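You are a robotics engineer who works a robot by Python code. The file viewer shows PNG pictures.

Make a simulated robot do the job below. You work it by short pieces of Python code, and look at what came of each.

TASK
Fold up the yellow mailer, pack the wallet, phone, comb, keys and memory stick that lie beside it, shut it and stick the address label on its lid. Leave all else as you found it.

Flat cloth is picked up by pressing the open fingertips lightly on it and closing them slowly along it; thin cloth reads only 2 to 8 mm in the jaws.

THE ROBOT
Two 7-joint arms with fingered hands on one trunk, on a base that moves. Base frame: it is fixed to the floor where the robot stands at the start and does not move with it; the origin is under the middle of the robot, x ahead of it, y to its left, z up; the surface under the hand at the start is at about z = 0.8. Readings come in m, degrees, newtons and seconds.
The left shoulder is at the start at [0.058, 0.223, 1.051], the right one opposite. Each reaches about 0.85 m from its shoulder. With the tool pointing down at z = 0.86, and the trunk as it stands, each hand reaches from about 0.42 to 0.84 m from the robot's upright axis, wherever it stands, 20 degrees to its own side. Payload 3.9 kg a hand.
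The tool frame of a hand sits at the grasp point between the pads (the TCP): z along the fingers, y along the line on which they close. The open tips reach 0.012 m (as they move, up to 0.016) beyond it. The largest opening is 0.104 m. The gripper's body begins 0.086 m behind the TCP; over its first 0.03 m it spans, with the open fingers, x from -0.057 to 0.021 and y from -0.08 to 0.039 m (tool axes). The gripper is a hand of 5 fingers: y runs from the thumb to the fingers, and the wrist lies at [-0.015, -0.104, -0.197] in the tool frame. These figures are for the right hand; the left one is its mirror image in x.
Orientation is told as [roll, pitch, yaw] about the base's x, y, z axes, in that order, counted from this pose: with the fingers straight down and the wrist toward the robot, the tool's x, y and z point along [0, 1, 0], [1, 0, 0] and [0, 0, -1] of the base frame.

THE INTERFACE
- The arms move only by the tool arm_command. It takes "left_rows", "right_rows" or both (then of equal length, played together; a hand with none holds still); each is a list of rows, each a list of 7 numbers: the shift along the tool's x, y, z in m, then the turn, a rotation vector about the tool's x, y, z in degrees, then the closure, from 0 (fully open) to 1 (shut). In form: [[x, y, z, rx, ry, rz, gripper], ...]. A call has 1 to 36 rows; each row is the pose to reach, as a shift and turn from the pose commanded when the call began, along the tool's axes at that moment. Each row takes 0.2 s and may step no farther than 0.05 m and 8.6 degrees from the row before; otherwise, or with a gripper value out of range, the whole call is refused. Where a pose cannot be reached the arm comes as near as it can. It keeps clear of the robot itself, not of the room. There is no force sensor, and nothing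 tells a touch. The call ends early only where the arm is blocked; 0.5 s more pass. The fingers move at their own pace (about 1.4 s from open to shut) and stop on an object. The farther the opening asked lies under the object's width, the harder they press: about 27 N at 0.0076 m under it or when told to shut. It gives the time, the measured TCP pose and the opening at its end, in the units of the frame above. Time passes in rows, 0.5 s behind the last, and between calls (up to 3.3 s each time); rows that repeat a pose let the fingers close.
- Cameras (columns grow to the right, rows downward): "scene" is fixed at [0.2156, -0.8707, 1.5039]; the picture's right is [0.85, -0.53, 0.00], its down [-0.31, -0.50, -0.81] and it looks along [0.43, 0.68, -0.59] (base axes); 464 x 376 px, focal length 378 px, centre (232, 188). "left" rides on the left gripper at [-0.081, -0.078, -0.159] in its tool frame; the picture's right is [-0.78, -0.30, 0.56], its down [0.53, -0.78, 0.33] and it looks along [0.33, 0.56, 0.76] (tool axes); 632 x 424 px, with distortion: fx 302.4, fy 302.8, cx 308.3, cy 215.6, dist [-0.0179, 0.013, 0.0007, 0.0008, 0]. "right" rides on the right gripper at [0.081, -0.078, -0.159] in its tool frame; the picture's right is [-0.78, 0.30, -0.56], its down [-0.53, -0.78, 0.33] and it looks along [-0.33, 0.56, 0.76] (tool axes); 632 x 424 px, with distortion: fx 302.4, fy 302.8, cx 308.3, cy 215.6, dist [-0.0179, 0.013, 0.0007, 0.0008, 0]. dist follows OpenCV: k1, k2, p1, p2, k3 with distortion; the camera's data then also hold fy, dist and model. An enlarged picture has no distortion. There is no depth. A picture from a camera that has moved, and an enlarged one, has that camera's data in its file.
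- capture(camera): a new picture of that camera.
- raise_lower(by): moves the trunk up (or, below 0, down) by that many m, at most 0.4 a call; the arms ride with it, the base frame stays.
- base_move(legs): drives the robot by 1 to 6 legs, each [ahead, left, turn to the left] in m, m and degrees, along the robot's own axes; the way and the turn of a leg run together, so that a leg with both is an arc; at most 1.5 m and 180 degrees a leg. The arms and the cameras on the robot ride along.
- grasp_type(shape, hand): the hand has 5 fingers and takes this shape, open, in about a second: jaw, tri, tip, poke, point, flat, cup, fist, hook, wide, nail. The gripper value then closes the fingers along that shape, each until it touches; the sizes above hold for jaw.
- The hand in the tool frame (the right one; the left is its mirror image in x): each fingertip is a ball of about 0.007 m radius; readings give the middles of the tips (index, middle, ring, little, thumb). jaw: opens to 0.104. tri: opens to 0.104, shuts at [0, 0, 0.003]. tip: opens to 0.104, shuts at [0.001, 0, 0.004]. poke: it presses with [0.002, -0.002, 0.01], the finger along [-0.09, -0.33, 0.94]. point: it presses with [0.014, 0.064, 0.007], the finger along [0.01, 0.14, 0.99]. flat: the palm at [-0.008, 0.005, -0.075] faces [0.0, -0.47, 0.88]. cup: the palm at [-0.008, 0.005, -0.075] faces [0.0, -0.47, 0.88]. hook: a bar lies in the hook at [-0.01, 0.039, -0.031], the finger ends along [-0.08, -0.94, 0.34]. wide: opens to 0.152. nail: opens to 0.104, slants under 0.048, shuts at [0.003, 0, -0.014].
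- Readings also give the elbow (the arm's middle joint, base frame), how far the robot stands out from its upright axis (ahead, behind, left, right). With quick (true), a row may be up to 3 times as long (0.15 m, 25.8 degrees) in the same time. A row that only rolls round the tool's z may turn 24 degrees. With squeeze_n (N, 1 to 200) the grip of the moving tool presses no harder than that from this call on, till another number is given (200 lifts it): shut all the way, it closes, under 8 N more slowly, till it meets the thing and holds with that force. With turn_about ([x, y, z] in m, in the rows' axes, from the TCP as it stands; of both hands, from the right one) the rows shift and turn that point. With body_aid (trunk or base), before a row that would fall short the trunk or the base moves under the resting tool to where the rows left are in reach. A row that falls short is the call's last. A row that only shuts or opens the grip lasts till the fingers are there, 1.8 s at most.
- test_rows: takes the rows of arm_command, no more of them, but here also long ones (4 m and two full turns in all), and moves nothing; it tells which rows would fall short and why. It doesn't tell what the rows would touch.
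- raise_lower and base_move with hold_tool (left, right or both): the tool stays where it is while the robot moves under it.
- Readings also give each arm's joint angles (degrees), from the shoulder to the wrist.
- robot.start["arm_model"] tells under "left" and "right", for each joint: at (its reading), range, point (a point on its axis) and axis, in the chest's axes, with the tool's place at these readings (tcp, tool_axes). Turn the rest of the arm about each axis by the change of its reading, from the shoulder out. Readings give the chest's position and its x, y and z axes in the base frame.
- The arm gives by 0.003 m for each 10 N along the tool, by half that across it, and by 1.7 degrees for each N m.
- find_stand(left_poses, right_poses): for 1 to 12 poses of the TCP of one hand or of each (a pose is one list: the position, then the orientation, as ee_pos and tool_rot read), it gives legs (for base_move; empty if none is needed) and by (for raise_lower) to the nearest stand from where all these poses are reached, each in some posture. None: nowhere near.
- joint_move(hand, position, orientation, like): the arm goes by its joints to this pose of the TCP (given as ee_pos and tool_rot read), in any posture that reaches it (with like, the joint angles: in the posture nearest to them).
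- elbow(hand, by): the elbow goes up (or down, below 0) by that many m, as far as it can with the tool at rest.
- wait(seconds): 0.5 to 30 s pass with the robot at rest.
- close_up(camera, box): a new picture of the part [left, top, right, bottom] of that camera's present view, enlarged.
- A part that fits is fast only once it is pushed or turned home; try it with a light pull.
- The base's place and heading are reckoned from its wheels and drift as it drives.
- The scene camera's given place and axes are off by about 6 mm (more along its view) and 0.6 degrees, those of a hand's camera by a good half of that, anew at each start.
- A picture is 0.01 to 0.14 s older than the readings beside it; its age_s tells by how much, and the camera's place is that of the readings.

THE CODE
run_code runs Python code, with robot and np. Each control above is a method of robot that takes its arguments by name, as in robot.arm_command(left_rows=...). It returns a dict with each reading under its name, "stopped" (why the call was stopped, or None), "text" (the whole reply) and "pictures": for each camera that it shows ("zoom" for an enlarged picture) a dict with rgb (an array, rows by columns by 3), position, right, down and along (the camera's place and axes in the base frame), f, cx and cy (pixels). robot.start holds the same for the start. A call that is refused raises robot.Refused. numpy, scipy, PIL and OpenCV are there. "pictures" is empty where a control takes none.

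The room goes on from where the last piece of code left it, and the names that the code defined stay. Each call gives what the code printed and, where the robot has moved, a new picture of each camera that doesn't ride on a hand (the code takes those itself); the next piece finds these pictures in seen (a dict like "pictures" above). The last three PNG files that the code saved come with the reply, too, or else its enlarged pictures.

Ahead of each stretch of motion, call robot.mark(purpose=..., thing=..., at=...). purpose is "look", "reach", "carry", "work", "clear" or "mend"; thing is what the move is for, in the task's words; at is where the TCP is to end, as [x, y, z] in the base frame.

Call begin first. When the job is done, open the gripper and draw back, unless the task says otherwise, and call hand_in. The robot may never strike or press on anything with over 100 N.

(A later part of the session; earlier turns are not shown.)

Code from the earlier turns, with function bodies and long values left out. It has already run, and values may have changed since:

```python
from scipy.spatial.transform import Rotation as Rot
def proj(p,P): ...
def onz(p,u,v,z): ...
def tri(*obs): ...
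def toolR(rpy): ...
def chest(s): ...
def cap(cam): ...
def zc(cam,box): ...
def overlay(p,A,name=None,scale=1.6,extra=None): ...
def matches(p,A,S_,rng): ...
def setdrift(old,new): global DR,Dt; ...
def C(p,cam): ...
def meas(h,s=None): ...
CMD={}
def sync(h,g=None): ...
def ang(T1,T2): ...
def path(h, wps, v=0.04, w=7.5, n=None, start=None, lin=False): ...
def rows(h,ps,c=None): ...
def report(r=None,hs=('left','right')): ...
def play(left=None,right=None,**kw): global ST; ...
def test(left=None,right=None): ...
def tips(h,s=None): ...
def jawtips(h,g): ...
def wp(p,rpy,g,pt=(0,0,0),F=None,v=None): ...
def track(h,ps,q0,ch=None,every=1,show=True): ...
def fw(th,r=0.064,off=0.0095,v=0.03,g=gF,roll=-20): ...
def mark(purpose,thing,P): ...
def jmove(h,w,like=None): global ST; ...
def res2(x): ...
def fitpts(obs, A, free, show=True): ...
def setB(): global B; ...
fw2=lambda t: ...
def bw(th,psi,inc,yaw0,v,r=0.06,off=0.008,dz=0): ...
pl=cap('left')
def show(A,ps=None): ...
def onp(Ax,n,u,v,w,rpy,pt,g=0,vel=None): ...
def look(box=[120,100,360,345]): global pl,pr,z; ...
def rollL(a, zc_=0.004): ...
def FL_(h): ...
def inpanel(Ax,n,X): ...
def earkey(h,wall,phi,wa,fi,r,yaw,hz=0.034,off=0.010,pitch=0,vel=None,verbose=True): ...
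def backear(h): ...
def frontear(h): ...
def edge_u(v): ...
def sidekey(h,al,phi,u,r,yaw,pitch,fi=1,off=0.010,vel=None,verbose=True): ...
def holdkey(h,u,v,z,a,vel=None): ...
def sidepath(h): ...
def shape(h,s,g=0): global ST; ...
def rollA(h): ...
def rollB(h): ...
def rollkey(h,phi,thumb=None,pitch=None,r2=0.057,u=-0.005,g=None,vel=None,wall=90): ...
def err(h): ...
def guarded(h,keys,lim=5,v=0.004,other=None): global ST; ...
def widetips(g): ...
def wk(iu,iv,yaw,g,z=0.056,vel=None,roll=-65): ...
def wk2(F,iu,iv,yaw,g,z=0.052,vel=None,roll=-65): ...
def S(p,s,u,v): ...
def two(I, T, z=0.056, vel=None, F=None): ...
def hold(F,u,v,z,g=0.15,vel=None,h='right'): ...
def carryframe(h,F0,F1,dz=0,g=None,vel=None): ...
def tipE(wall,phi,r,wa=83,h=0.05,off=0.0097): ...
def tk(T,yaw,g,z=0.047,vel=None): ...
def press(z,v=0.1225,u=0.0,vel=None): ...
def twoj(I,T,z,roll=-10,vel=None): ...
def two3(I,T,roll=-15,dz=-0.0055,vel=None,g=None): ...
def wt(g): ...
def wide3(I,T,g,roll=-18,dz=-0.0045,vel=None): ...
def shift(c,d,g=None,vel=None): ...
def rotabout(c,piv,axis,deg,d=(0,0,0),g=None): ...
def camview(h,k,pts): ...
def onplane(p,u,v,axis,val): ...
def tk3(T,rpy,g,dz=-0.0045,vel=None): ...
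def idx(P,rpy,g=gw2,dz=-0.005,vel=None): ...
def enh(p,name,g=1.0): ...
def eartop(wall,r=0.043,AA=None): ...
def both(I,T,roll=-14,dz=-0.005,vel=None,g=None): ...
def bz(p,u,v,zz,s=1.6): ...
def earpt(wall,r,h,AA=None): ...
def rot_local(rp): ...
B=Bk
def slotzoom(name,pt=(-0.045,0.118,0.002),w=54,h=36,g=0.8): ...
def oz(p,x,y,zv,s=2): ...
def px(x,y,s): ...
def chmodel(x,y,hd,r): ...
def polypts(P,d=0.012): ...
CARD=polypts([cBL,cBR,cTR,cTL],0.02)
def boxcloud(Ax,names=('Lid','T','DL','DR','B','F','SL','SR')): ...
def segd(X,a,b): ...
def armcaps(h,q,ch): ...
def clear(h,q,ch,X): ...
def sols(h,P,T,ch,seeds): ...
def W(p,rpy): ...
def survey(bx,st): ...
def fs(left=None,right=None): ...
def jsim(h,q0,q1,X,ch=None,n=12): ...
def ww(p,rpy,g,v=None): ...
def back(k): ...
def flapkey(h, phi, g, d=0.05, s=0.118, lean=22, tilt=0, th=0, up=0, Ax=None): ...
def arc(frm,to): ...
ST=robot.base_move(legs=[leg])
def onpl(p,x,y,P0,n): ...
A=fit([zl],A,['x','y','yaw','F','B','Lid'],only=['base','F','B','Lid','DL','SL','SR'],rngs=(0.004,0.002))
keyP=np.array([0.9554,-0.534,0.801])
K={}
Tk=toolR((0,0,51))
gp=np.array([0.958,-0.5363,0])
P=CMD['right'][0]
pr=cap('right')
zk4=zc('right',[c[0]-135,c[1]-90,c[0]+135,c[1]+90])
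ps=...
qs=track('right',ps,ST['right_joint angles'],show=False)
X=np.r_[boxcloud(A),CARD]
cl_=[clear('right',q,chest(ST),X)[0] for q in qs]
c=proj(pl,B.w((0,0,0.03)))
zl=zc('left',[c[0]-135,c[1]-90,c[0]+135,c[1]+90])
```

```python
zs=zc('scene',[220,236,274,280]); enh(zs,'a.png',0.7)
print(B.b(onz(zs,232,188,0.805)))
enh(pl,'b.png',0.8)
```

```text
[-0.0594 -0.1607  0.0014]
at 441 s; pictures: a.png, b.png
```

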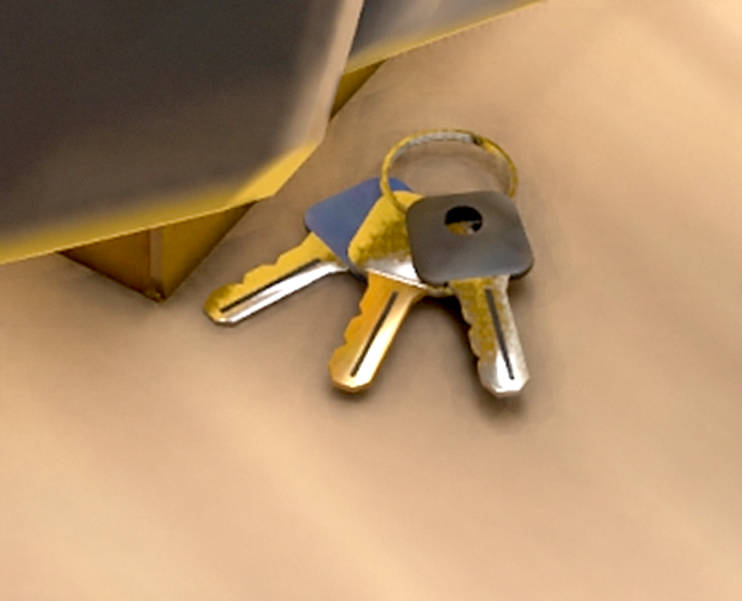

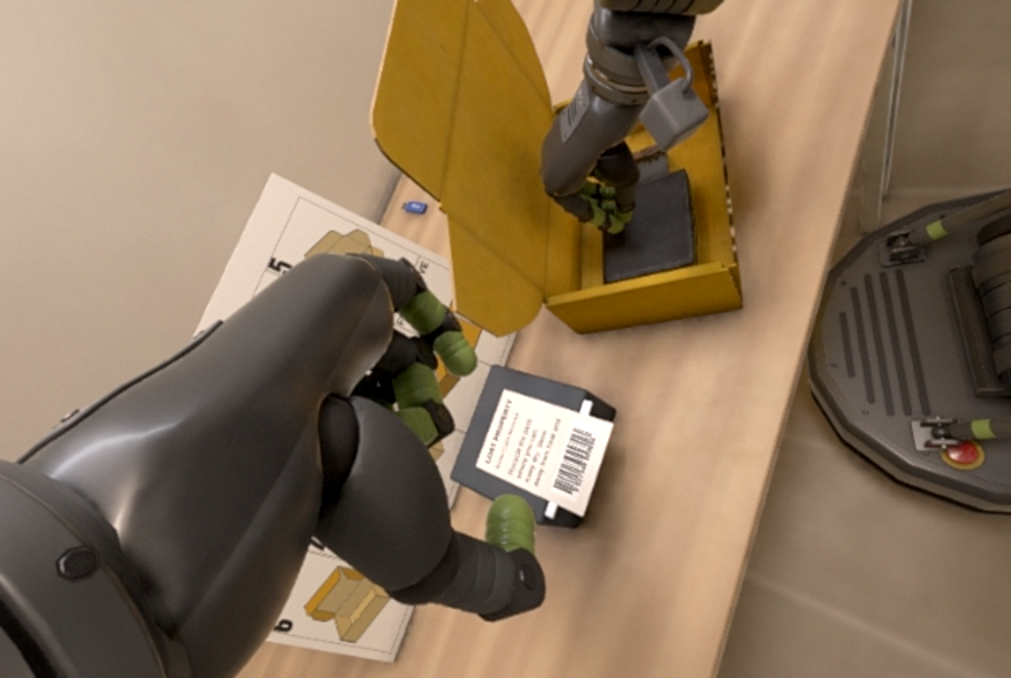

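```python
print('box corner',np.round(B.b(onz(zs,*px(161,300,1.6),0.801)),4))
for k_,(x,y,h_) in {'blue tip':(210,315,.0025),'brass tip':(348,388,.005),'black tip':(506,393,.008),'root':(435,292,.007),'blueL':(305,218,.003),'blackR':(534,265,.008),'blackTR':(505,193,.008),'ring far':(450,130,.0065),'ringL':(381,175,.0065),'ringR':(517,180,.0065),'hole':(463,220,.008)}.items(): K[k_]=onz(zs,*px(x,y,1.6),0.8005+h_); print(k_,np.round(B.b(K[k_]),4))
```

```text
box corner [-0.0776 -0.1261 -0.0026]
blue tip [-0.0773 -0.1367 -0.0006]
brass tip [-0.0804 -0.1687  0.0019]
black tip [-0.0681 -0.1944  0.0049]
root [-0.0531 -0.1704  0.0039]
blueL [-0.047  -0.1383 -0.0001]
blackR [-0.0379 -0.1826  0.0049]
blackTR [-0.0248 -0.1686  0.0049]
ring far [-0.0149 -0.1506  0.0034]
ringL [-0.0324 -0.146   0.0034]
ringR [-0.0193 -0.1681  0.0034]
hole [-0.0353 -0.1657  0.0049]
at 441 s; pictures: none, as the robot has not moved
```

```python
def Tb(yaw,roll=0,tilt=0): return B.R@toolR((0,0,yaw))@Rot.from_euler('y',roll,degrees=True).as_matrix()@Rot.from_euler('x',tilt,degrees=True).as_matrix()
for r_,t_ in ((15,0),(-15,0),(0,5),(0,-5)): print(r_,t_,np.round(B.R.T@Tb(115,r_,t_)[:,2],2))
Tk=Tb(115,-12,-4); kp_=B.w((-0.059,-0.188,0.004))
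ps=path('right',[wp((0.005,0.02,0.115),(0,0,10),0.9,v=0.03),wp((-0.04,-0.12,0.135),(0,0,60),0.5),(kp_+[0,0,0.11],Tk,0.1)],v=0.048,w=8.3)
qs=track('right',ps+[(kp_,Tk,0.8)],ST['right_joint angles'],every=3); print([clear('right',q,chest(ST),X)[0] for q in qs]); test(right=ps+[(kp_,Tk,0.8)])
```

```text
15 0 [-0.23 -0.11 -0.97]
-15 0 [ 0.23  0.11 -0.97]
0 5 [ 0.04 -0.08 -1.  ]
0 -5 [-0.04  0.08 -1.  ]
0 [ 70.  12. -88. 115.  33. -96.  88.] err 0.000 0.0 margin 19 elbow [-0.06 -0.3   0.27] wrist [-0.09  0.    0.29]
3 [ 74.  27. -86. 127.  41. -83.  70.] err 0.000 0.0 margin 17 elbow [-0.08 -0.38  0.3 ] wrist [-0.1  -0.08  0.32]
6 [ 76.  50. -85. 134.  58. -60.  35.] err 0.000 0.0 margin 10 elbow [-0.16 -0.49  0.33] wrist [-0.09 -0.19  0.33]
9 [ 76.  62. -85. 131.  83. -49. -11.] err 0.000 0.0 margin 13 elbow [-0.21 -0.53  0.34] wrist [-0.07 -0.26  0.33]
12 [ 72.  67. -82. 125. 105. -53. -56.] err 0.000 0.0 margin 19 elbow [-0.23 -0.54  0.34] wrist [-0.05 -0.3   0.31]
15 [ 59.  61. -87. 111. 107. -50. -88.] err 0.000 0.0 margin 33 elbow [-0.22 -0.52  0.29] wrist [-0.03 -0.31  0.19]
[0.048, 0.052, 0.055, 0.06, 0.065, 0.07, 0.075, 0.079, 0.084, 0.088, 0.092, 0.095, 0.097, 0.098, 0.099, 0.055]
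16 rows: every row is in reach
right fingertips at the last pose, as now bent (base frame): [[0.618, -0.359, 0.804], [0.629, -0.345, 0.808], [0.639, -0.335, 0.815], [0.646, -0.325, 0.83], [0.628, -0.359, 0.807]]
at 441 s; pictures: scene
```

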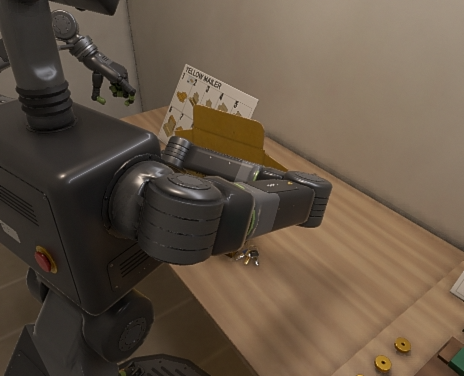

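```python
mark('mend','keys',kp_+[0,0,0.004])
play(right=ps,squeeze_n=200)
shape('right','tip')
look([200,200,320,297]); c=proj(pr,kp_+B.R@np.array([0.01,0.02,0])); zk5=zc('right',[c[0]-90,c[1]-60,c[0]+90,c[1]+60]); enh(zk5,'b.png',0.8); overlay(pr,A,'a.png'); print(ST['right_fingertips'])
```

```text
["right joints allow a turn about the tool's z of: [50.0, -190.0]"]
t 445.0
left box [-0.0166  0.2931  0.2849] rpy [  0.2   0.1 -64. ] err mm [-1.9  0.2  0.6] deg 0.1 gap 0.0529 q [ 68.  87. -47. 116. 117. -76. -31.]
right box [-0.06   -0.1882  0.1145] rpy [-12.1  -4.  116. ] err mm [-1.  -0.2  0.5] deg 0.2 gap 0.0943 q [ 72.  65. -84. 121. 113. -58. -78.]
t 445.9 None [[0.0005, 0.0573, 0.0019], [-0.0089, -0.0037, -0.0459], [-0.0263, -0.0067, -0.0524], [-0.0363, -0.0092, -0.0573], [0.0004, -0.0583, 0.0023]]
[[0.0005, 0.0573, 0.0019], [-0.0089, -0.0037, -0.0459], [-0.0263, -0.0067, -0.0524], [-0.0363, -0.0092, -0.0573], [0.0004, -0.0583, 0.0023]]
at 446 s; pictures: scene, b.png, a.png
```

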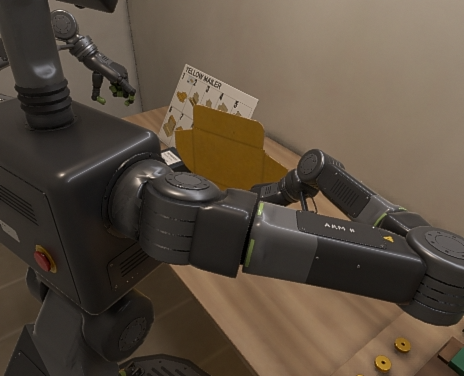

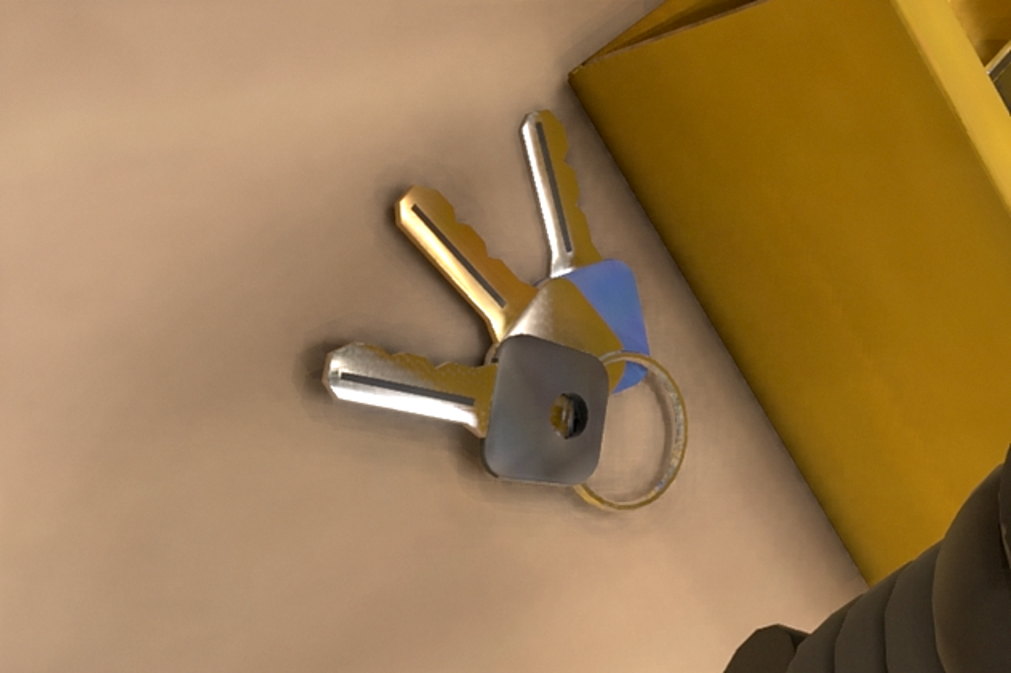

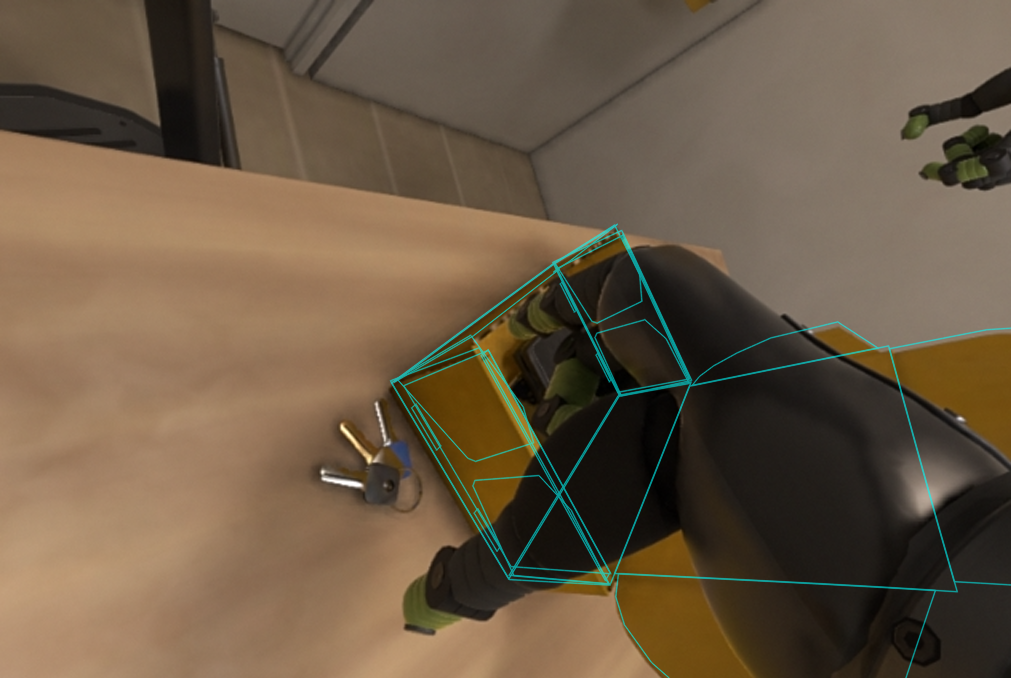

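```python
for k_,(x,y,h_) in {'tip':(326,372,.0078),'L1':(357,343,.0078),'R1':(340,398,.0078),'L2':(455,365,.0078),'R2':(470,427,.0078),'brass a':(398,222,.005),'brass b':(492,330,.005),'brass tip':(405,195,.005),'hole':(570,416,.0085),'corner':(570,78,0.0)}.items(): K[k_]=onz(zk5,*px(x,y,1.6),0.8005+h_); print(k_,np.round(B.b(K[k_]),4))
print(tri((zk5,*px(342,375,1.6)),(zs,*px(511,379,1.6))),tri((zk5,*px(474,403,1.6)),(zs,*px(489,290,1.6))),tri((zk5,*px(542,122,1.6)),(zs,*px(222,310,1.6))),tri((zk5,*px(413,206,1.6)),(zs,*px(353,376,1.6))))
```

```text
tip [-0.0637 -0.1964  0.0047]
L1 [-0.0642 -0.1901  0.0047]
R1 [-0.0593 -0.1968  0.0047]
L2 [-0.0515 -0.1788  0.0047]
R2 [-0.0424 -0.1822  0.0047]
brass a [-0.0745 -0.1724  0.0019]
brass b [-0.0511 -0.1687  0.0019]
brass tip [-0.0773 -0.169   0.0019]
hole [-0.0324 -0.1671  0.0054]
corner [-0.0756 -0.1264 -0.0031]
(array([ 0.6258, -0.3611,  0.8031]), [0.0005, 0.0005]) (array([ 0.6356, -0.34  ,  0.8025]), [0.0001, 0.0001]) (array([ 0.5927, -0.3149,  0.7996]), [0.0002, 0.0002]) (array([ 0.6029, -0.3434,  0.8014]), [0.0002, 0.0002])
at 446 s; pictures: none, as the robot has not moved
```

```python
Tk=Tb(118,-14,-3); bp=B.w((-0.0575,-0.190,0)); bp[2]=0.8075
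yk=Tk[:,1]*[1,1,0]; tgt=bp-yk*0.002-Tk@np.array([0.001,0,0.004])
ps=path('right',[(tgt+[0,0,0.085]+B.R@np.array([0,-0.008,0]),Tk,0.45),(tgt+[0,0,0.05]+B.R@np.array([0,-0.005,0]),Tk,0.8),(tgt+[0,0,0.014],Tk,0.845,0.015)],v=0.03)
print(len(ps)); play(right=ps); print(ST['right_fingertips']); print(B.b(tips('right')[[0,4]]))
pr=cap('right'); c=proj(pr,bp); zk6=zc('right',[c[0]-90,c[1]-60,c[0]+90,c[1]+60]); enh(zk6,'b.png',0.8); overlay(pr,A,'a.png')
```

```text
8
["right joints allow a turn about the tool's z of: [40.0, -190.0]"]
t 448.1
left box [-0.0165  0.2931  0.2849] rpy [  0.1   0.1 -64. ] err mm [-1.8  0.2  0.6] deg 0.0 gap 0.0529 q [ 68.  87. -46. 116. 117. -77. -31.]
right box [-0.0589 -0.191   0.0242] rpy [-14.   -2.8 118.8] err mm [-2.5  1.   2.2] deg 0.1 gap 0.0151 q [ 64.  62. -90. 114. 108. -51. -90.]
[[0.0015, 0.0144, 0.0041], [-0.0092, -0.004, -0.0473], [-0.0248, -0.0072, -0.0562], [-0.0356, -0.0082, -0.0617], [0.0002, -0.0161, 0.0028]]
[[-0.0664 -0.1784  0.0206]
 [-0.0508 -0.2047  0.0207]]
at 448 s; pictures: scene, b.png, a.png
```

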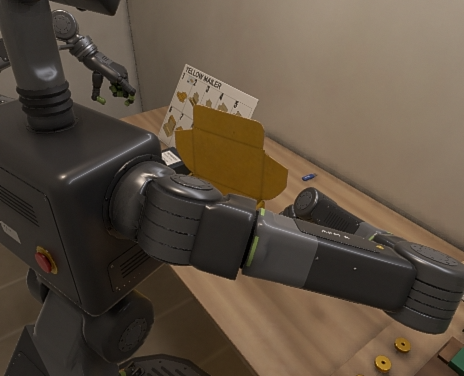

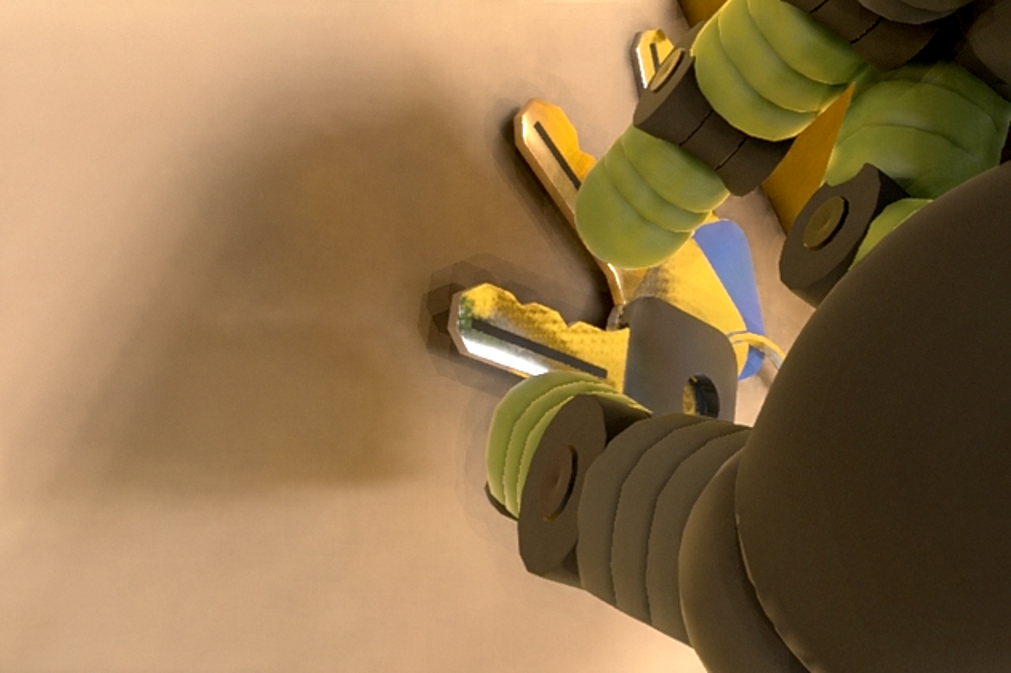

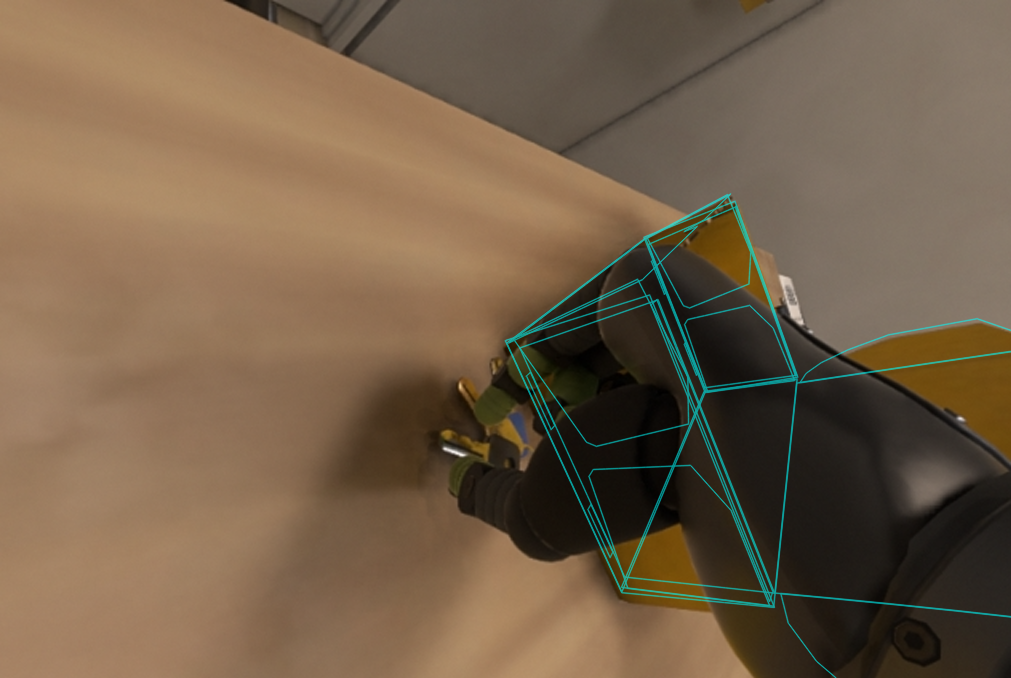

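```python
for k_,(x,y,h_) in {'tip':(448,322,.0068),'L1':(487,284,.0068),'R1':(462,352,.0068),'L2':(600,328,.0068),'brass a':(518,142,.0045),'brass b':(607,275,.0045)}.items(): print(k_,np.round(B.b(onz(zk6,*px(x,y,1.6),0.8005+h_)),4))
print(proj(zk6,tips('right')[[0,4]])*1.6)
land=tips('right')[[0,4]].copy(); land[:,2]=0.8075; print(proj(zk6,land)*1.6)
overlay(zk6,A,'b.png',extra=np.r_[land,tips('right')[[0,4]]])
```

```text
tip [-0.0643 -0.1966  0.0037]
L1 [-0.0647 -0.1889  0.0037]
R1 [-0.0604 -0.1968  0.0037]
L2 [-0.0504 -0.1756  0.0037]
brass a [-0.0754 -0.1719  0.0014]
brass b [-0.0539 -0.1681  0.0014]
[[634.1595 206.2257]
 [564.8382 455.2597]]
[[533.0556 226.8387]
 [457.6831 464.0199]]
at 448 s; pictures: b.png
```

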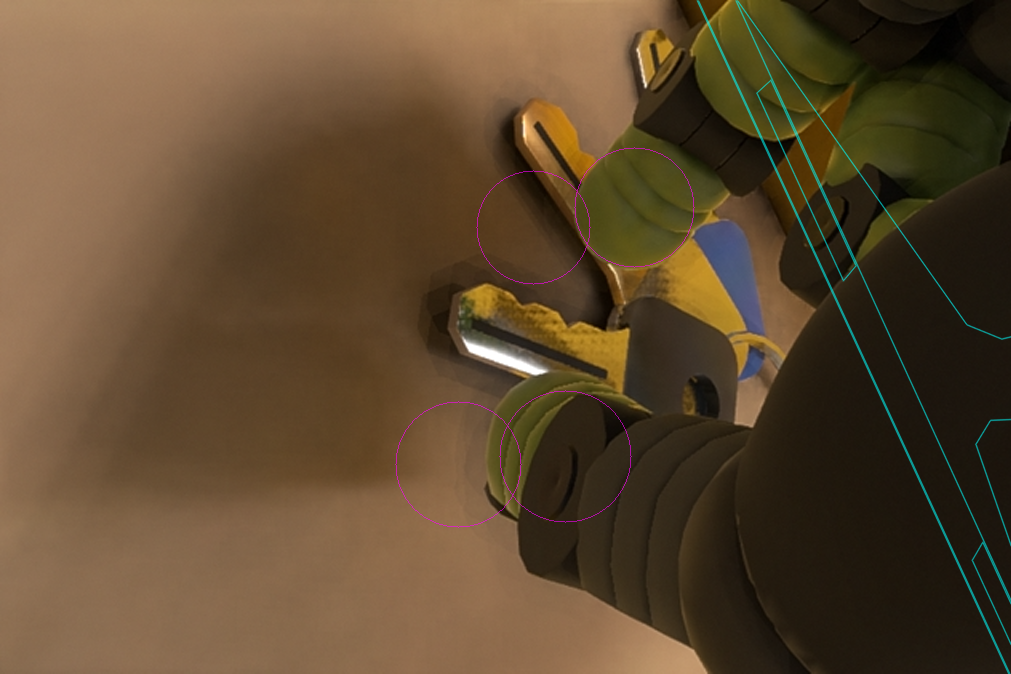

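```python
c=CMD['right']; Tk2=Tb(123,-14,-3)
P=c[0]+B.R@np.array([0.002,0.0,-0.0172])
play(right=path('right',[(P,Tk2,0.845)],v=0.006)); print(B.b(tips('right')[[0,4]]))
play(right=[(P,Tk2,1.0)],squeeze_n=7); print(B.b(tips('right')[[0,4]]))
pr=cap('right'); c=proj(pr,bp); zk6=zc('right',[c[0]-90,c[1]-60,c[0]+90,c[1]+60]); enh(zk6,'a.png',0.8)
play(right=[(P+[0,0,d]+B.R@np.array([0,-d*0.3,0]),Tk2,1.0) for d in (0.004,0.012,0.024)]); print(ST['right_fingertips'])
pr=cap('right'); zk6=zc('right',[c[0]-90,c[1]-60,c[0]+90,c[1]+60]); enh(zk6,'b.png',0.8)
```

```text
["right joints allow a turn about the tool's z of: [50.0, -180.0]"]
t 449.1
left box [-0.0172  0.2931  0.2851] rpy [  0.2   0.1 -64. ] err mm [-2.4  0.2  0.8] deg 0.1 gap 0.0529 q [ 68.  87. -46. 116. 117. -77. -31.]
right box [-0.0545 -0.1933  0.0095] rpy [-14.2  -2.8 123.6] err mm [-0.1 -1.4  4.7] deg 0.3 gap 0.0183 q [ 63.  60. -90. 110. 110. -54. -96.]
[[-0.0624 -0.1802  0.0063]
 [-0.0457 -0.2062  0.0069]]
["right joints allow a turn about the tool's z of: [50.0, -180.0]"]
t 450.2
left box [-0.017   0.2933  0.2848] rpy [  0.1   0.1 -64. ] err mm [-2.2  0.4  0.5] deg 0.0 gap 0.0529 q [ 68.  87. -46. 116. 117. -77. -31.]
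right box [-0.0544 -0.1914  0.0093] rpy [-14.2  -2.7 123.6] err mm [-0.   0.5  4.5] deg 0.3 gap 0.0 q [ 63.  59. -90. 110. 110. -54. -96.]
[[-0.0571 -0.1889  0.005 ]
 [-0.0497 -0.196   0.0061]]
["right joints allow a turn about the tool's z of: [50.0, -180.0]"]
t 451.4
left box [-0.0167  0.2931  0.2849] rpy [  0.2   0.1 -64. ] err mm [-2.   0.2  0.6] deg 0.1 gap 0.0529 q [ 68.  87. -46. 116. 117. -77. -31.]
right box [-0.0564 -0.1986  0.0304] rpy [-14.   -2.8 123.7] err mm [-2.   0.5  1.6] deg 0.1 gap 0.0 q [ 65.  62. -88. 112. 111. -56. -95.]
[[0.0019, 0.0034, 0.0041], [-0.0095, -0.0024, -0.0587], [-0.0249, -0.0063, -0.0649], [-0.0366, -0.0075, -0.0703], [-0.0008, -0.0066, 0.0031]]
at 451 s; pictures: scene, a.png, b.png
```

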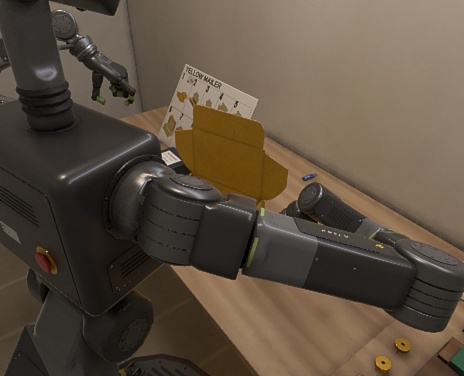

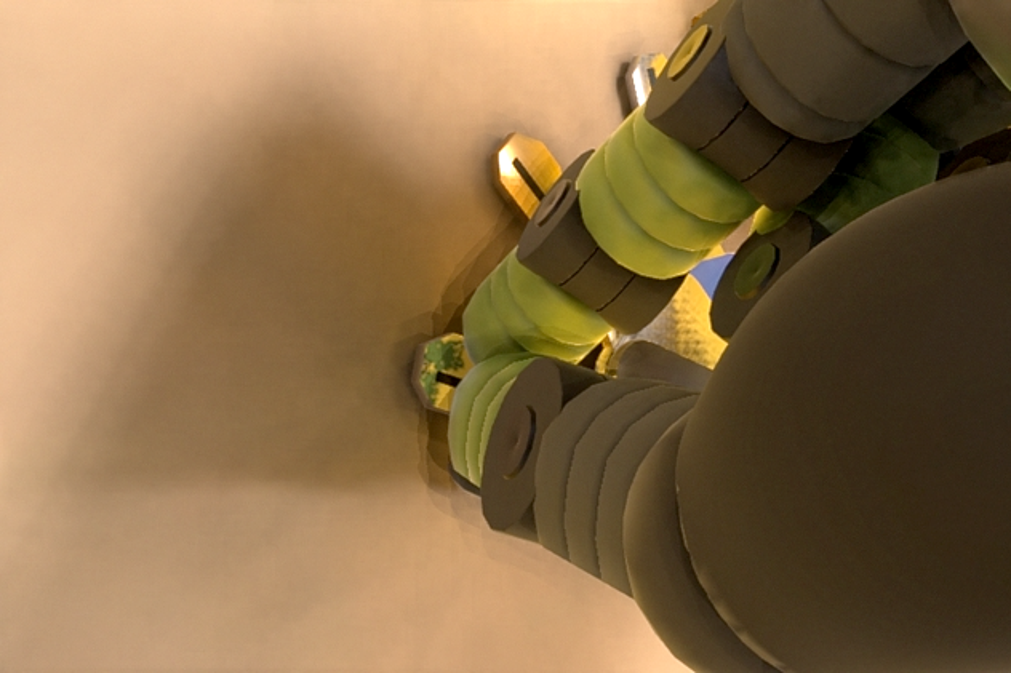

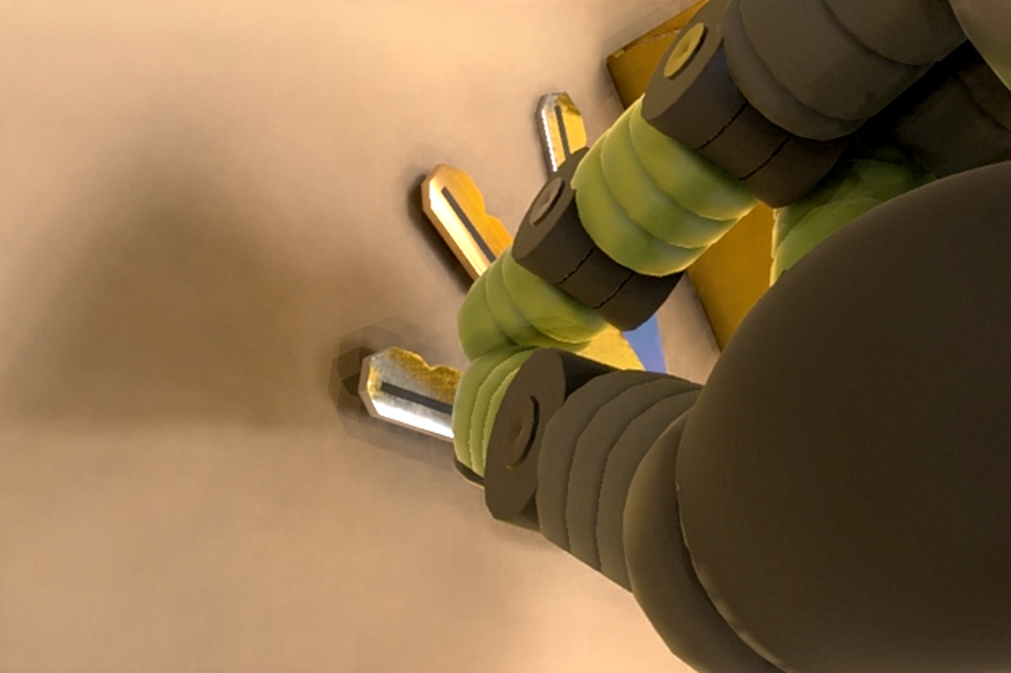

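```python
for k_,(x,y,h_) in {'tip':(361,388,.0065),'L1':(393,348,.0065),'R1':(375,418,.0065),'R2':(452,440,.0065),'L2':(460,372,.0065),'brass a':(424,207,.0045),'brass b':(475,281,.0045),'brass tip':(433,170,.0045),'corner':(606,60,0.0)}.items(): print(k_,np.round(B.b(onz(zk6,*px(x,y,1.6),0.8009+h_)),4))
print(B.b(tips('right')[[0,4]]))
pl=cap('left'); c=proj(pl,B.w((0,-0.03,0.03))); zl=zc('left',[c[0]-135,c[1]-90,c[0]+135,c[1]+90]); overlay(zl,A,'a.png')
```

```text
tip [-0.0587 -0.2009  0.0038]
L1 [-0.0604 -0.194   0.0038]
R1 [-0.0547 -0.2007  0.0038]
R2 [-0.0464 -0.1909  0.0038]
L2 [-0.0528 -0.1854  0.0038]
brass a [-0.0728 -0.1783  0.0018]
brass b [-0.0608 -0.1749  0.0018]
brass tip [-0.0763 -0.1743  0.0018]
corner [-0.0763 -0.1266 -0.0027]
[[-0.0591 -0.1961  0.0261]
 [-0.0516 -0.2031  0.0273]]
at 451 s; pictures: a.png
```

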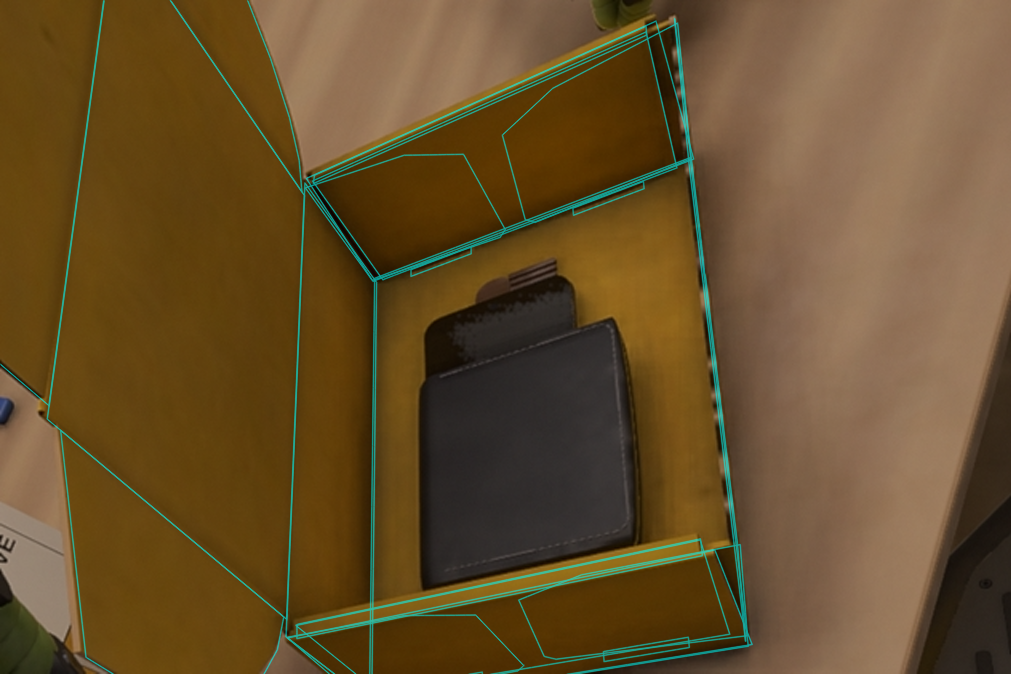

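```python
Tk3=Tb(134,-14,-3.5)
def tcp_for_index(uv,zc_,T,off=(0.0015,0.0147,0.0041)):
    X_=B.w((uv[0],uv[1],0)); X_[2]=zc_; return X_-T@np.array(off)
P1=tcp_for_index((-0.0732,-0.1905),0.8079,Tk3)
mark('mend','keys',tcp_for_index((-0.063,-0.1841),0.8079,Tk3))
ps=path('right',[(P1+[0,0,0.012],Tk3,0.845,0.012),(P1+[0,0,-0.004],Tk3,0.845,0.007)])
play(right=ps,squeeze_n=200); print(np.round(B.b(tips('right')[[0,4]]),4))
play(right=[(P1+[0,0,-0.008],Tk3,0.845)]); print(np.round(B.b(tips('right')[[0,4]]),4))
pr=cap('right'); c=proj(pr,bp); zk6=zc('right',[c[0]-90,c[1]-60,c[0]+90,c[1]+60]); enh(zk6,'b.png',0.8)
```

```text
["right joints allow a turn about the tool's z of: [60.0, -170.0]"]
t 452.7
left box [-0.0172  0.2931  0.285 ] rpy [  0.2   0.1 -64. ] err mm [-2.4  0.2  0.7] deg 0.1 gap 0.0529 q [ 68.  87. -46. 116. 117. -77. -31.]
right box [-0.063  -0.2011  0.0089] rpy [-14.3  -3.2 135. ] err mm [-0.6 -0.3  5.1] deg 0.3 gap 0.0173 q [  64.   58.  -90.  107.  113.  -62. -107.]
[[-0.0732 -0.191   0.006 ]
 [-0.0507 -0.2107  0.0063]]
["right joints allow a turn about the tool's z of: [60.0, -170.0]"]
t 453.5
left box [-0.019   0.2925  0.2864] rpy [  0.2   0.  -64. ] err mm [-4.2 -0.4  2.1] deg 0.1 gap 0.0529 q [ 68.  87. -46. 116. 117. -77. -31.]
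right box [-0.0623 -0.2014  0.0078] rpy [-14.5  -2.9 134.9] err mm [ 0.  -0.6  8. ] deg 0.7 gap 0.0179 q [  64.   58.  -90.  107.  113.  -62. -107.]
[[-0.0725 -0.1912  0.0048]
 [-0.0516 -0.2097  0.0056]]
at 453 s; pictures: scene, b.png
```

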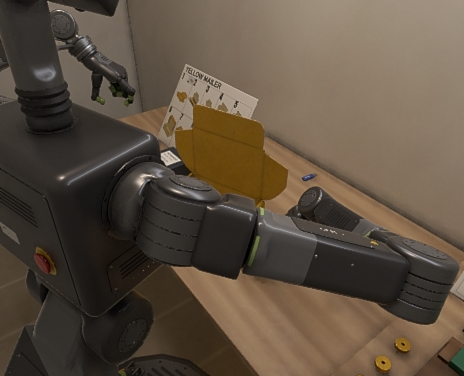

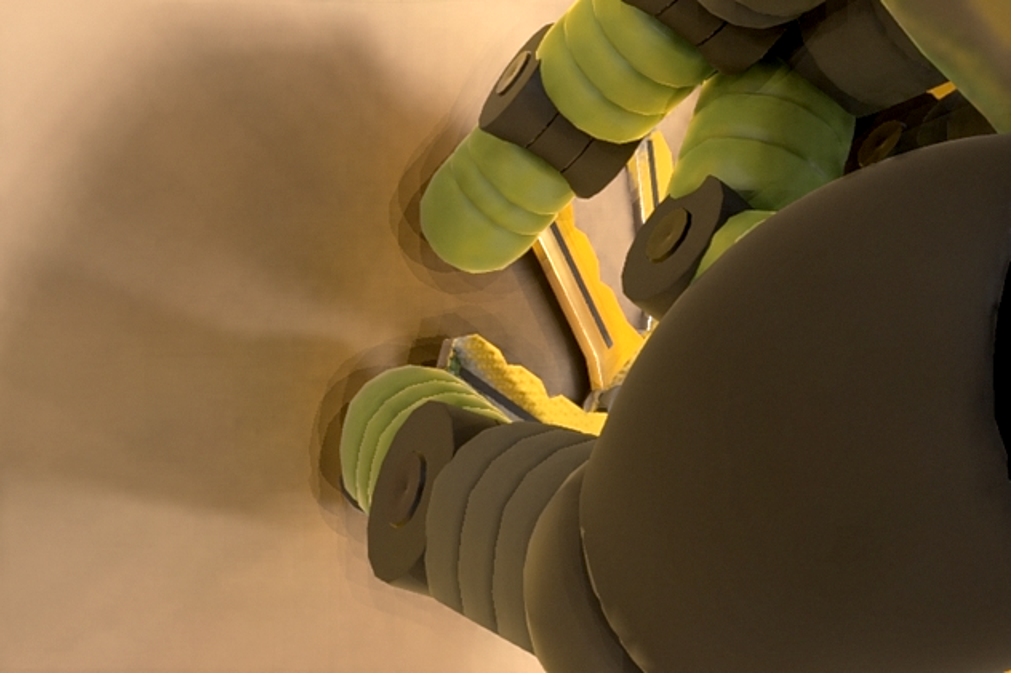

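```python
P2=tcp_for_index((-0.0625,-0.1838),0.8079,Tk3)+[0,0,-0.0045]
play(right=[(P1+[0,0,-0.0035],Tk3,0.845),((P1+P2)/2+[0,0,-0.0015],Tk3,0.845),(P2,Tk3,0.845)]); print(np.round(B.b(tips('right')[[0,4]]),4))
pr=cap('right'); zk6=zc('right',[c[0]-90,c[1]-60,c[0]+90,c[1]+60]); enh(zk6,'a.png',0.8)
play(right=[(P2,Tk3,0.90),(P2,Tk3,0.955)],squeeze_n=3); print(np.round(B.b(tips('right')[[0,4]]),4),ST['right_fingertips'])
pr=cap('right'); zk6=zc('right',[c[0]-90,c[1]-60,c[0]+90,c[1]+60]); enh(zk6,'b.png',0.8)
```

```text
["right joints allow a turn about the tool's z of: [60.0, -170.0]"]
t 454.6
left box [-0.0189  0.2925  0.2865] rpy [  0.2   0.  -64. ] err mm [-4.1 -0.4  2.2] deg 0.1 gap 0.0529 q [ 68.  87. -46. 116. 117. -77. -31.]
right box [-0.0543 -0.1935  0.01  ] rpy [-14.   -3.1 134.9] err mm [-2.7  0.5  6.7] deg 0.3 gap 0.0183 q [  65.   56.  -89.  105.  113.  -63. -106.]
[[-0.0645 -0.1834  0.007 ]
 [-0.0455 -0.2062  0.0068]]
["right joints allow a turn about the tool's z of: [60.0, -170.0]"]
t 464.8
left box [-0.0171  0.2934  0.2858] rpy [  0.2   0.1 -64. ] err mm [-2.3  0.5  1.5] deg 0.1 gap 0.0529 q [ 68.  87. -46. 116. 117. -77. -31.]
right box [-0.0518 -0.1932  0.0079] rpy [-14.5  -3.1 135. ] err mm [-0.1  0.8  4.6] deg 0.6 gap 0.016 q [  64.   56.  -89.  105.  113.  -63. -107.]
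[[-0.0591 -0.1861  0.0054]
 [-0.0432 -0.2011  0.0057]] [[0.0009, 0.0101, 0.0029], [-0.0085, -0.0035, -0.0531], [-0.0252, -0.0058, -0.0603], [-0.036, -0.0076, -0.0664], [-0.0001, -0.0117, 0.0016]]
at 466 s; pictures: scene, a.png, b.png
```

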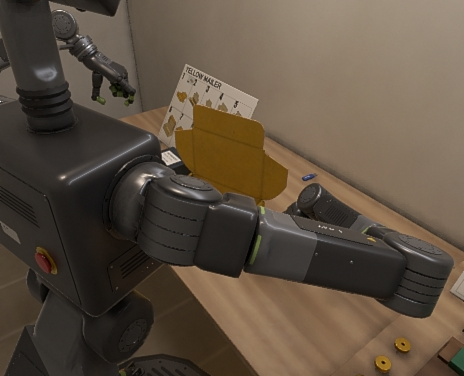

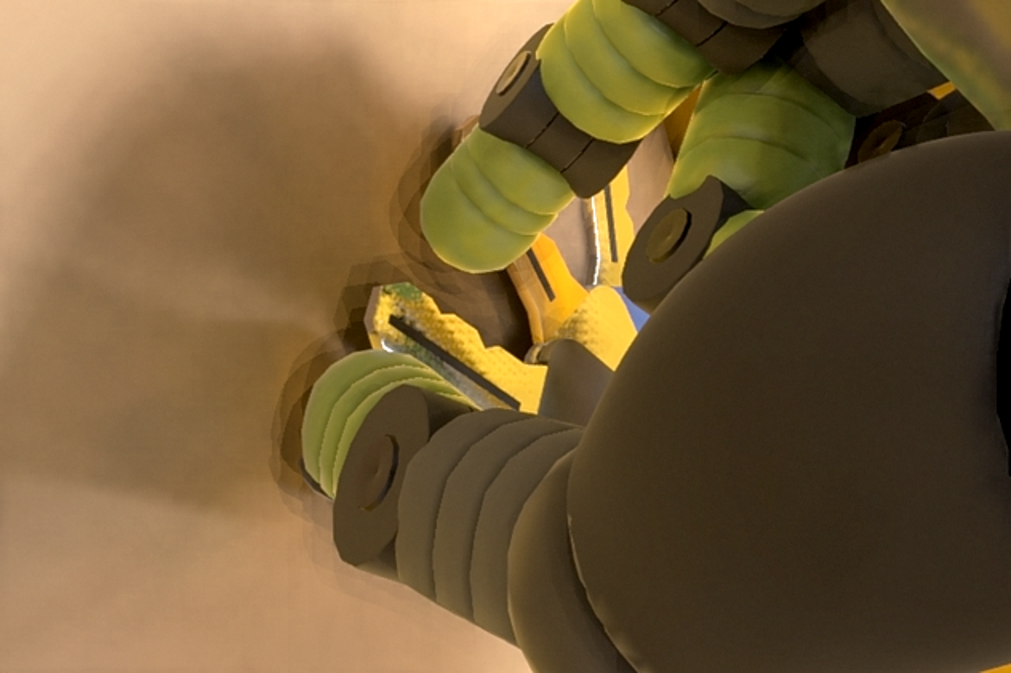

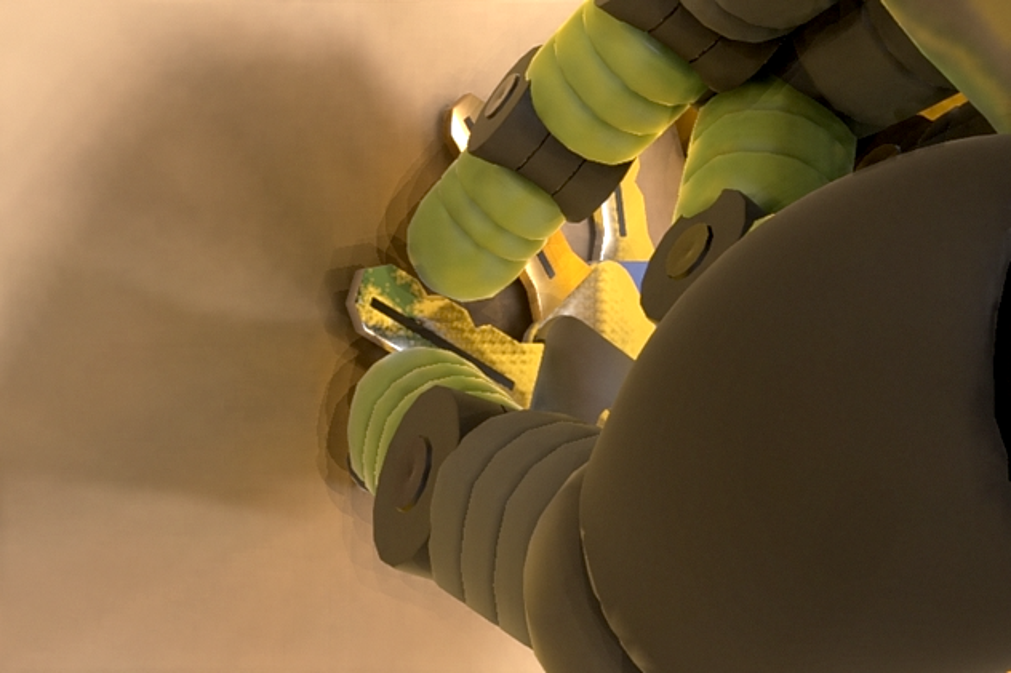

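```python
play(right=[(P2+[0,0,d],Tk3,0.955) for d in (0.0015,0.003,0.006,0.011,0.018)]); print(np.round(B.b(tips('right')[[0,4]]),4),ST['right_fingertips'])
pr=cap('right'); zk6=zc('right',[c[0]-90,c[1]-60,c[0]+90,c[1]+60]); enh(zk6,'b.png',0.8)
```

```text
["right joints allow a turn about the tool's z of: [60.0, -170.0]"]
t 469.0
left box [-0.0165  0.2934  0.2857] rpy [  0.1   0.1 -64. ] err mm [-1.8  0.5  1.4] deg 0.0 gap 0.0529 q [ 68.  87. -46. 116. 117. -77. -31.]
right box [-0.0502 -0.1927  0.0226] rpy [-14.3  -3.5 135. ] err mm [1.4 1.3 1.3] deg 0.3 gap 0.0087 q [  65.   56.  -88.  106.  114.  -64. -106.]
[[-0.0563 -0.1863  0.0192]
 [-0.043  -0.2006  0.0204]] [[0.0008, 0.0086, 0.0039], [-0.008, -0.002, -0.0466], [-0.0246, -0.0065, -0.0564], [-0.0356, -0.0072, -0.0621], [0.0009, -0.0108, 0.0014]]
at 469 s; pictures: scene, b.png
```

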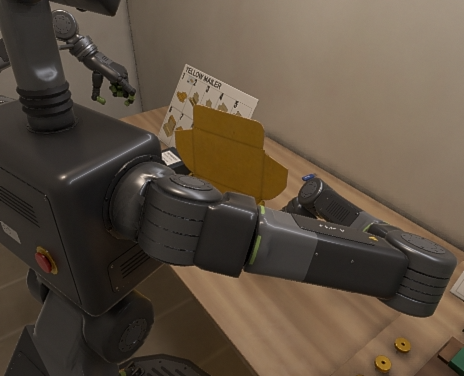

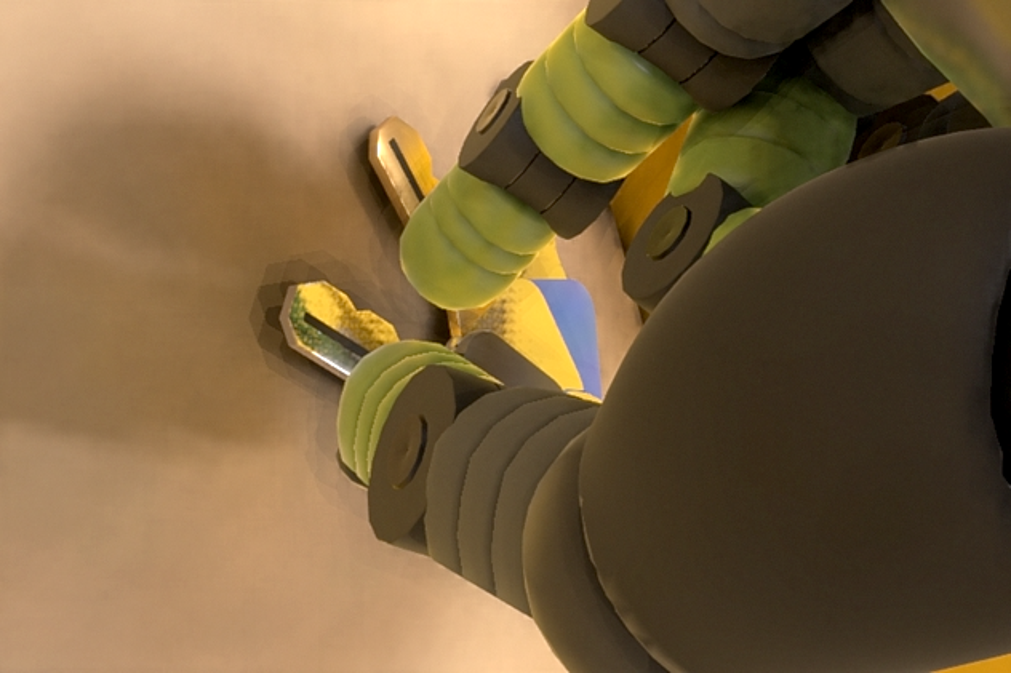

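```python
Tk=Tb(10,0,0); kp_=B.w((-0.036,-0.178,0.0))
mark('mend','keys',kp_+[0,0,0.008])
c=CMD['right']
ps=path('right',[(c[0]+B.R@np.array([0,-0.012,0.035]),Tb(115,-10,-3),0.85),(B.w((-0.045,-0.205,0.075)),Tb(65,-3,0),0.55),(B.w((-0.04,-0.185,0.06)),Tk,0.2)],w=8.4)
qs=track('right',ps,ST['right_joint angles'],every=4); print([clear('right',q,chest(ST),X)[0] for q in qs]); test(right=ps)
play(right=ps,squeeze_n=200); shape('right','tri')
pr=cap('right'); c=proj(pr,B.w((-0.04,-0.165,0))); zk6=zc('right',[c[0]-90,c[1]-60,c[0]+90,c[1]+60]); enh(zk6,'b.png',0.8); overlay(pr,A,'a.png')
```

```text
0 [ 67.  60. -88. 109. 114. -61. -97.] err 0.000 0.0 margin 35 elbow [-0.21 -0.52  0.31] wrist [-0.01 -0.31  0.23]
4 [ 70.  68. -89. 121. 102. -46. -57.] err 0.000 0.0 margin 23 elbow [-0.24 -0.54  0.33] wrist [-0.05 -0.32  0.26]
8 [ 68.  70. -88. 131.  67. -43.   1.] err 0.000 0.0 margin 13 elbow [-0.26 -0.55  0.33] wrist [-0.09 -0.3   0.27]
12 [ 57.  64. -82. 138.  33. -62.  54.] err 0.000 0.0 margin 6 elbow [-0.24 -0.53  0.3 ] wrist [-0.13 -0.25  0.27]
14 [ 54.  57. -81. 139.  25. -77.  72.] err 0.000 0.0 margin 5 elbow [-0.22 -0.51  0.27] wrist [-0.14 -0.22  0.26]
[0.082, 0.091, 0.091, 0.091, 0.091, 0.091, 0.091, 0.091, 0.092, 0.094, 0.095, 0.096, 0.093, 0.087, 0.08]
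15 rows: every row is in reach
right fingertips at the last pose, as now bent (base frame): [[0.648, -0.341, 0.861], [0.643, -0.355, 0.912], [0.649, -0.372, 0.921], [0.654, -0.381, 0.927], [0.631, -0.352, 0.863]]
["right joints allow a turn about the tool's z of: [40.0, -250.0]"]
t 472.5
left box [-0.0166  0.2937  0.2856] rpy [  0.1   0.1 -64. ] err mm [-1.8  0.8  1.3] deg 0.0 gap 0.0529 q [ 69.  87. -46. 116. 117. -77. -31.]
right box [-0.0408 -0.1856  0.0624] rpy [ 0.1 -0.5  9.8] err mm [-0.8 -0.6  2.4] deg 0.6 gap 0.0812 q [ 56.  58. -84. 140.  24. -77.  75.]
t 473.4 None [[0.0076, 0.0583, 0.003], [-0.0089, 0.0518, 0.0037], [-0.0246, -0.0074, -0.0547], [-0.0376, -0.0087, -0.0624], [-0.0001, -0.0596, 0.0019]]
at 474 s; pictures: scene, b.png, a.png
```

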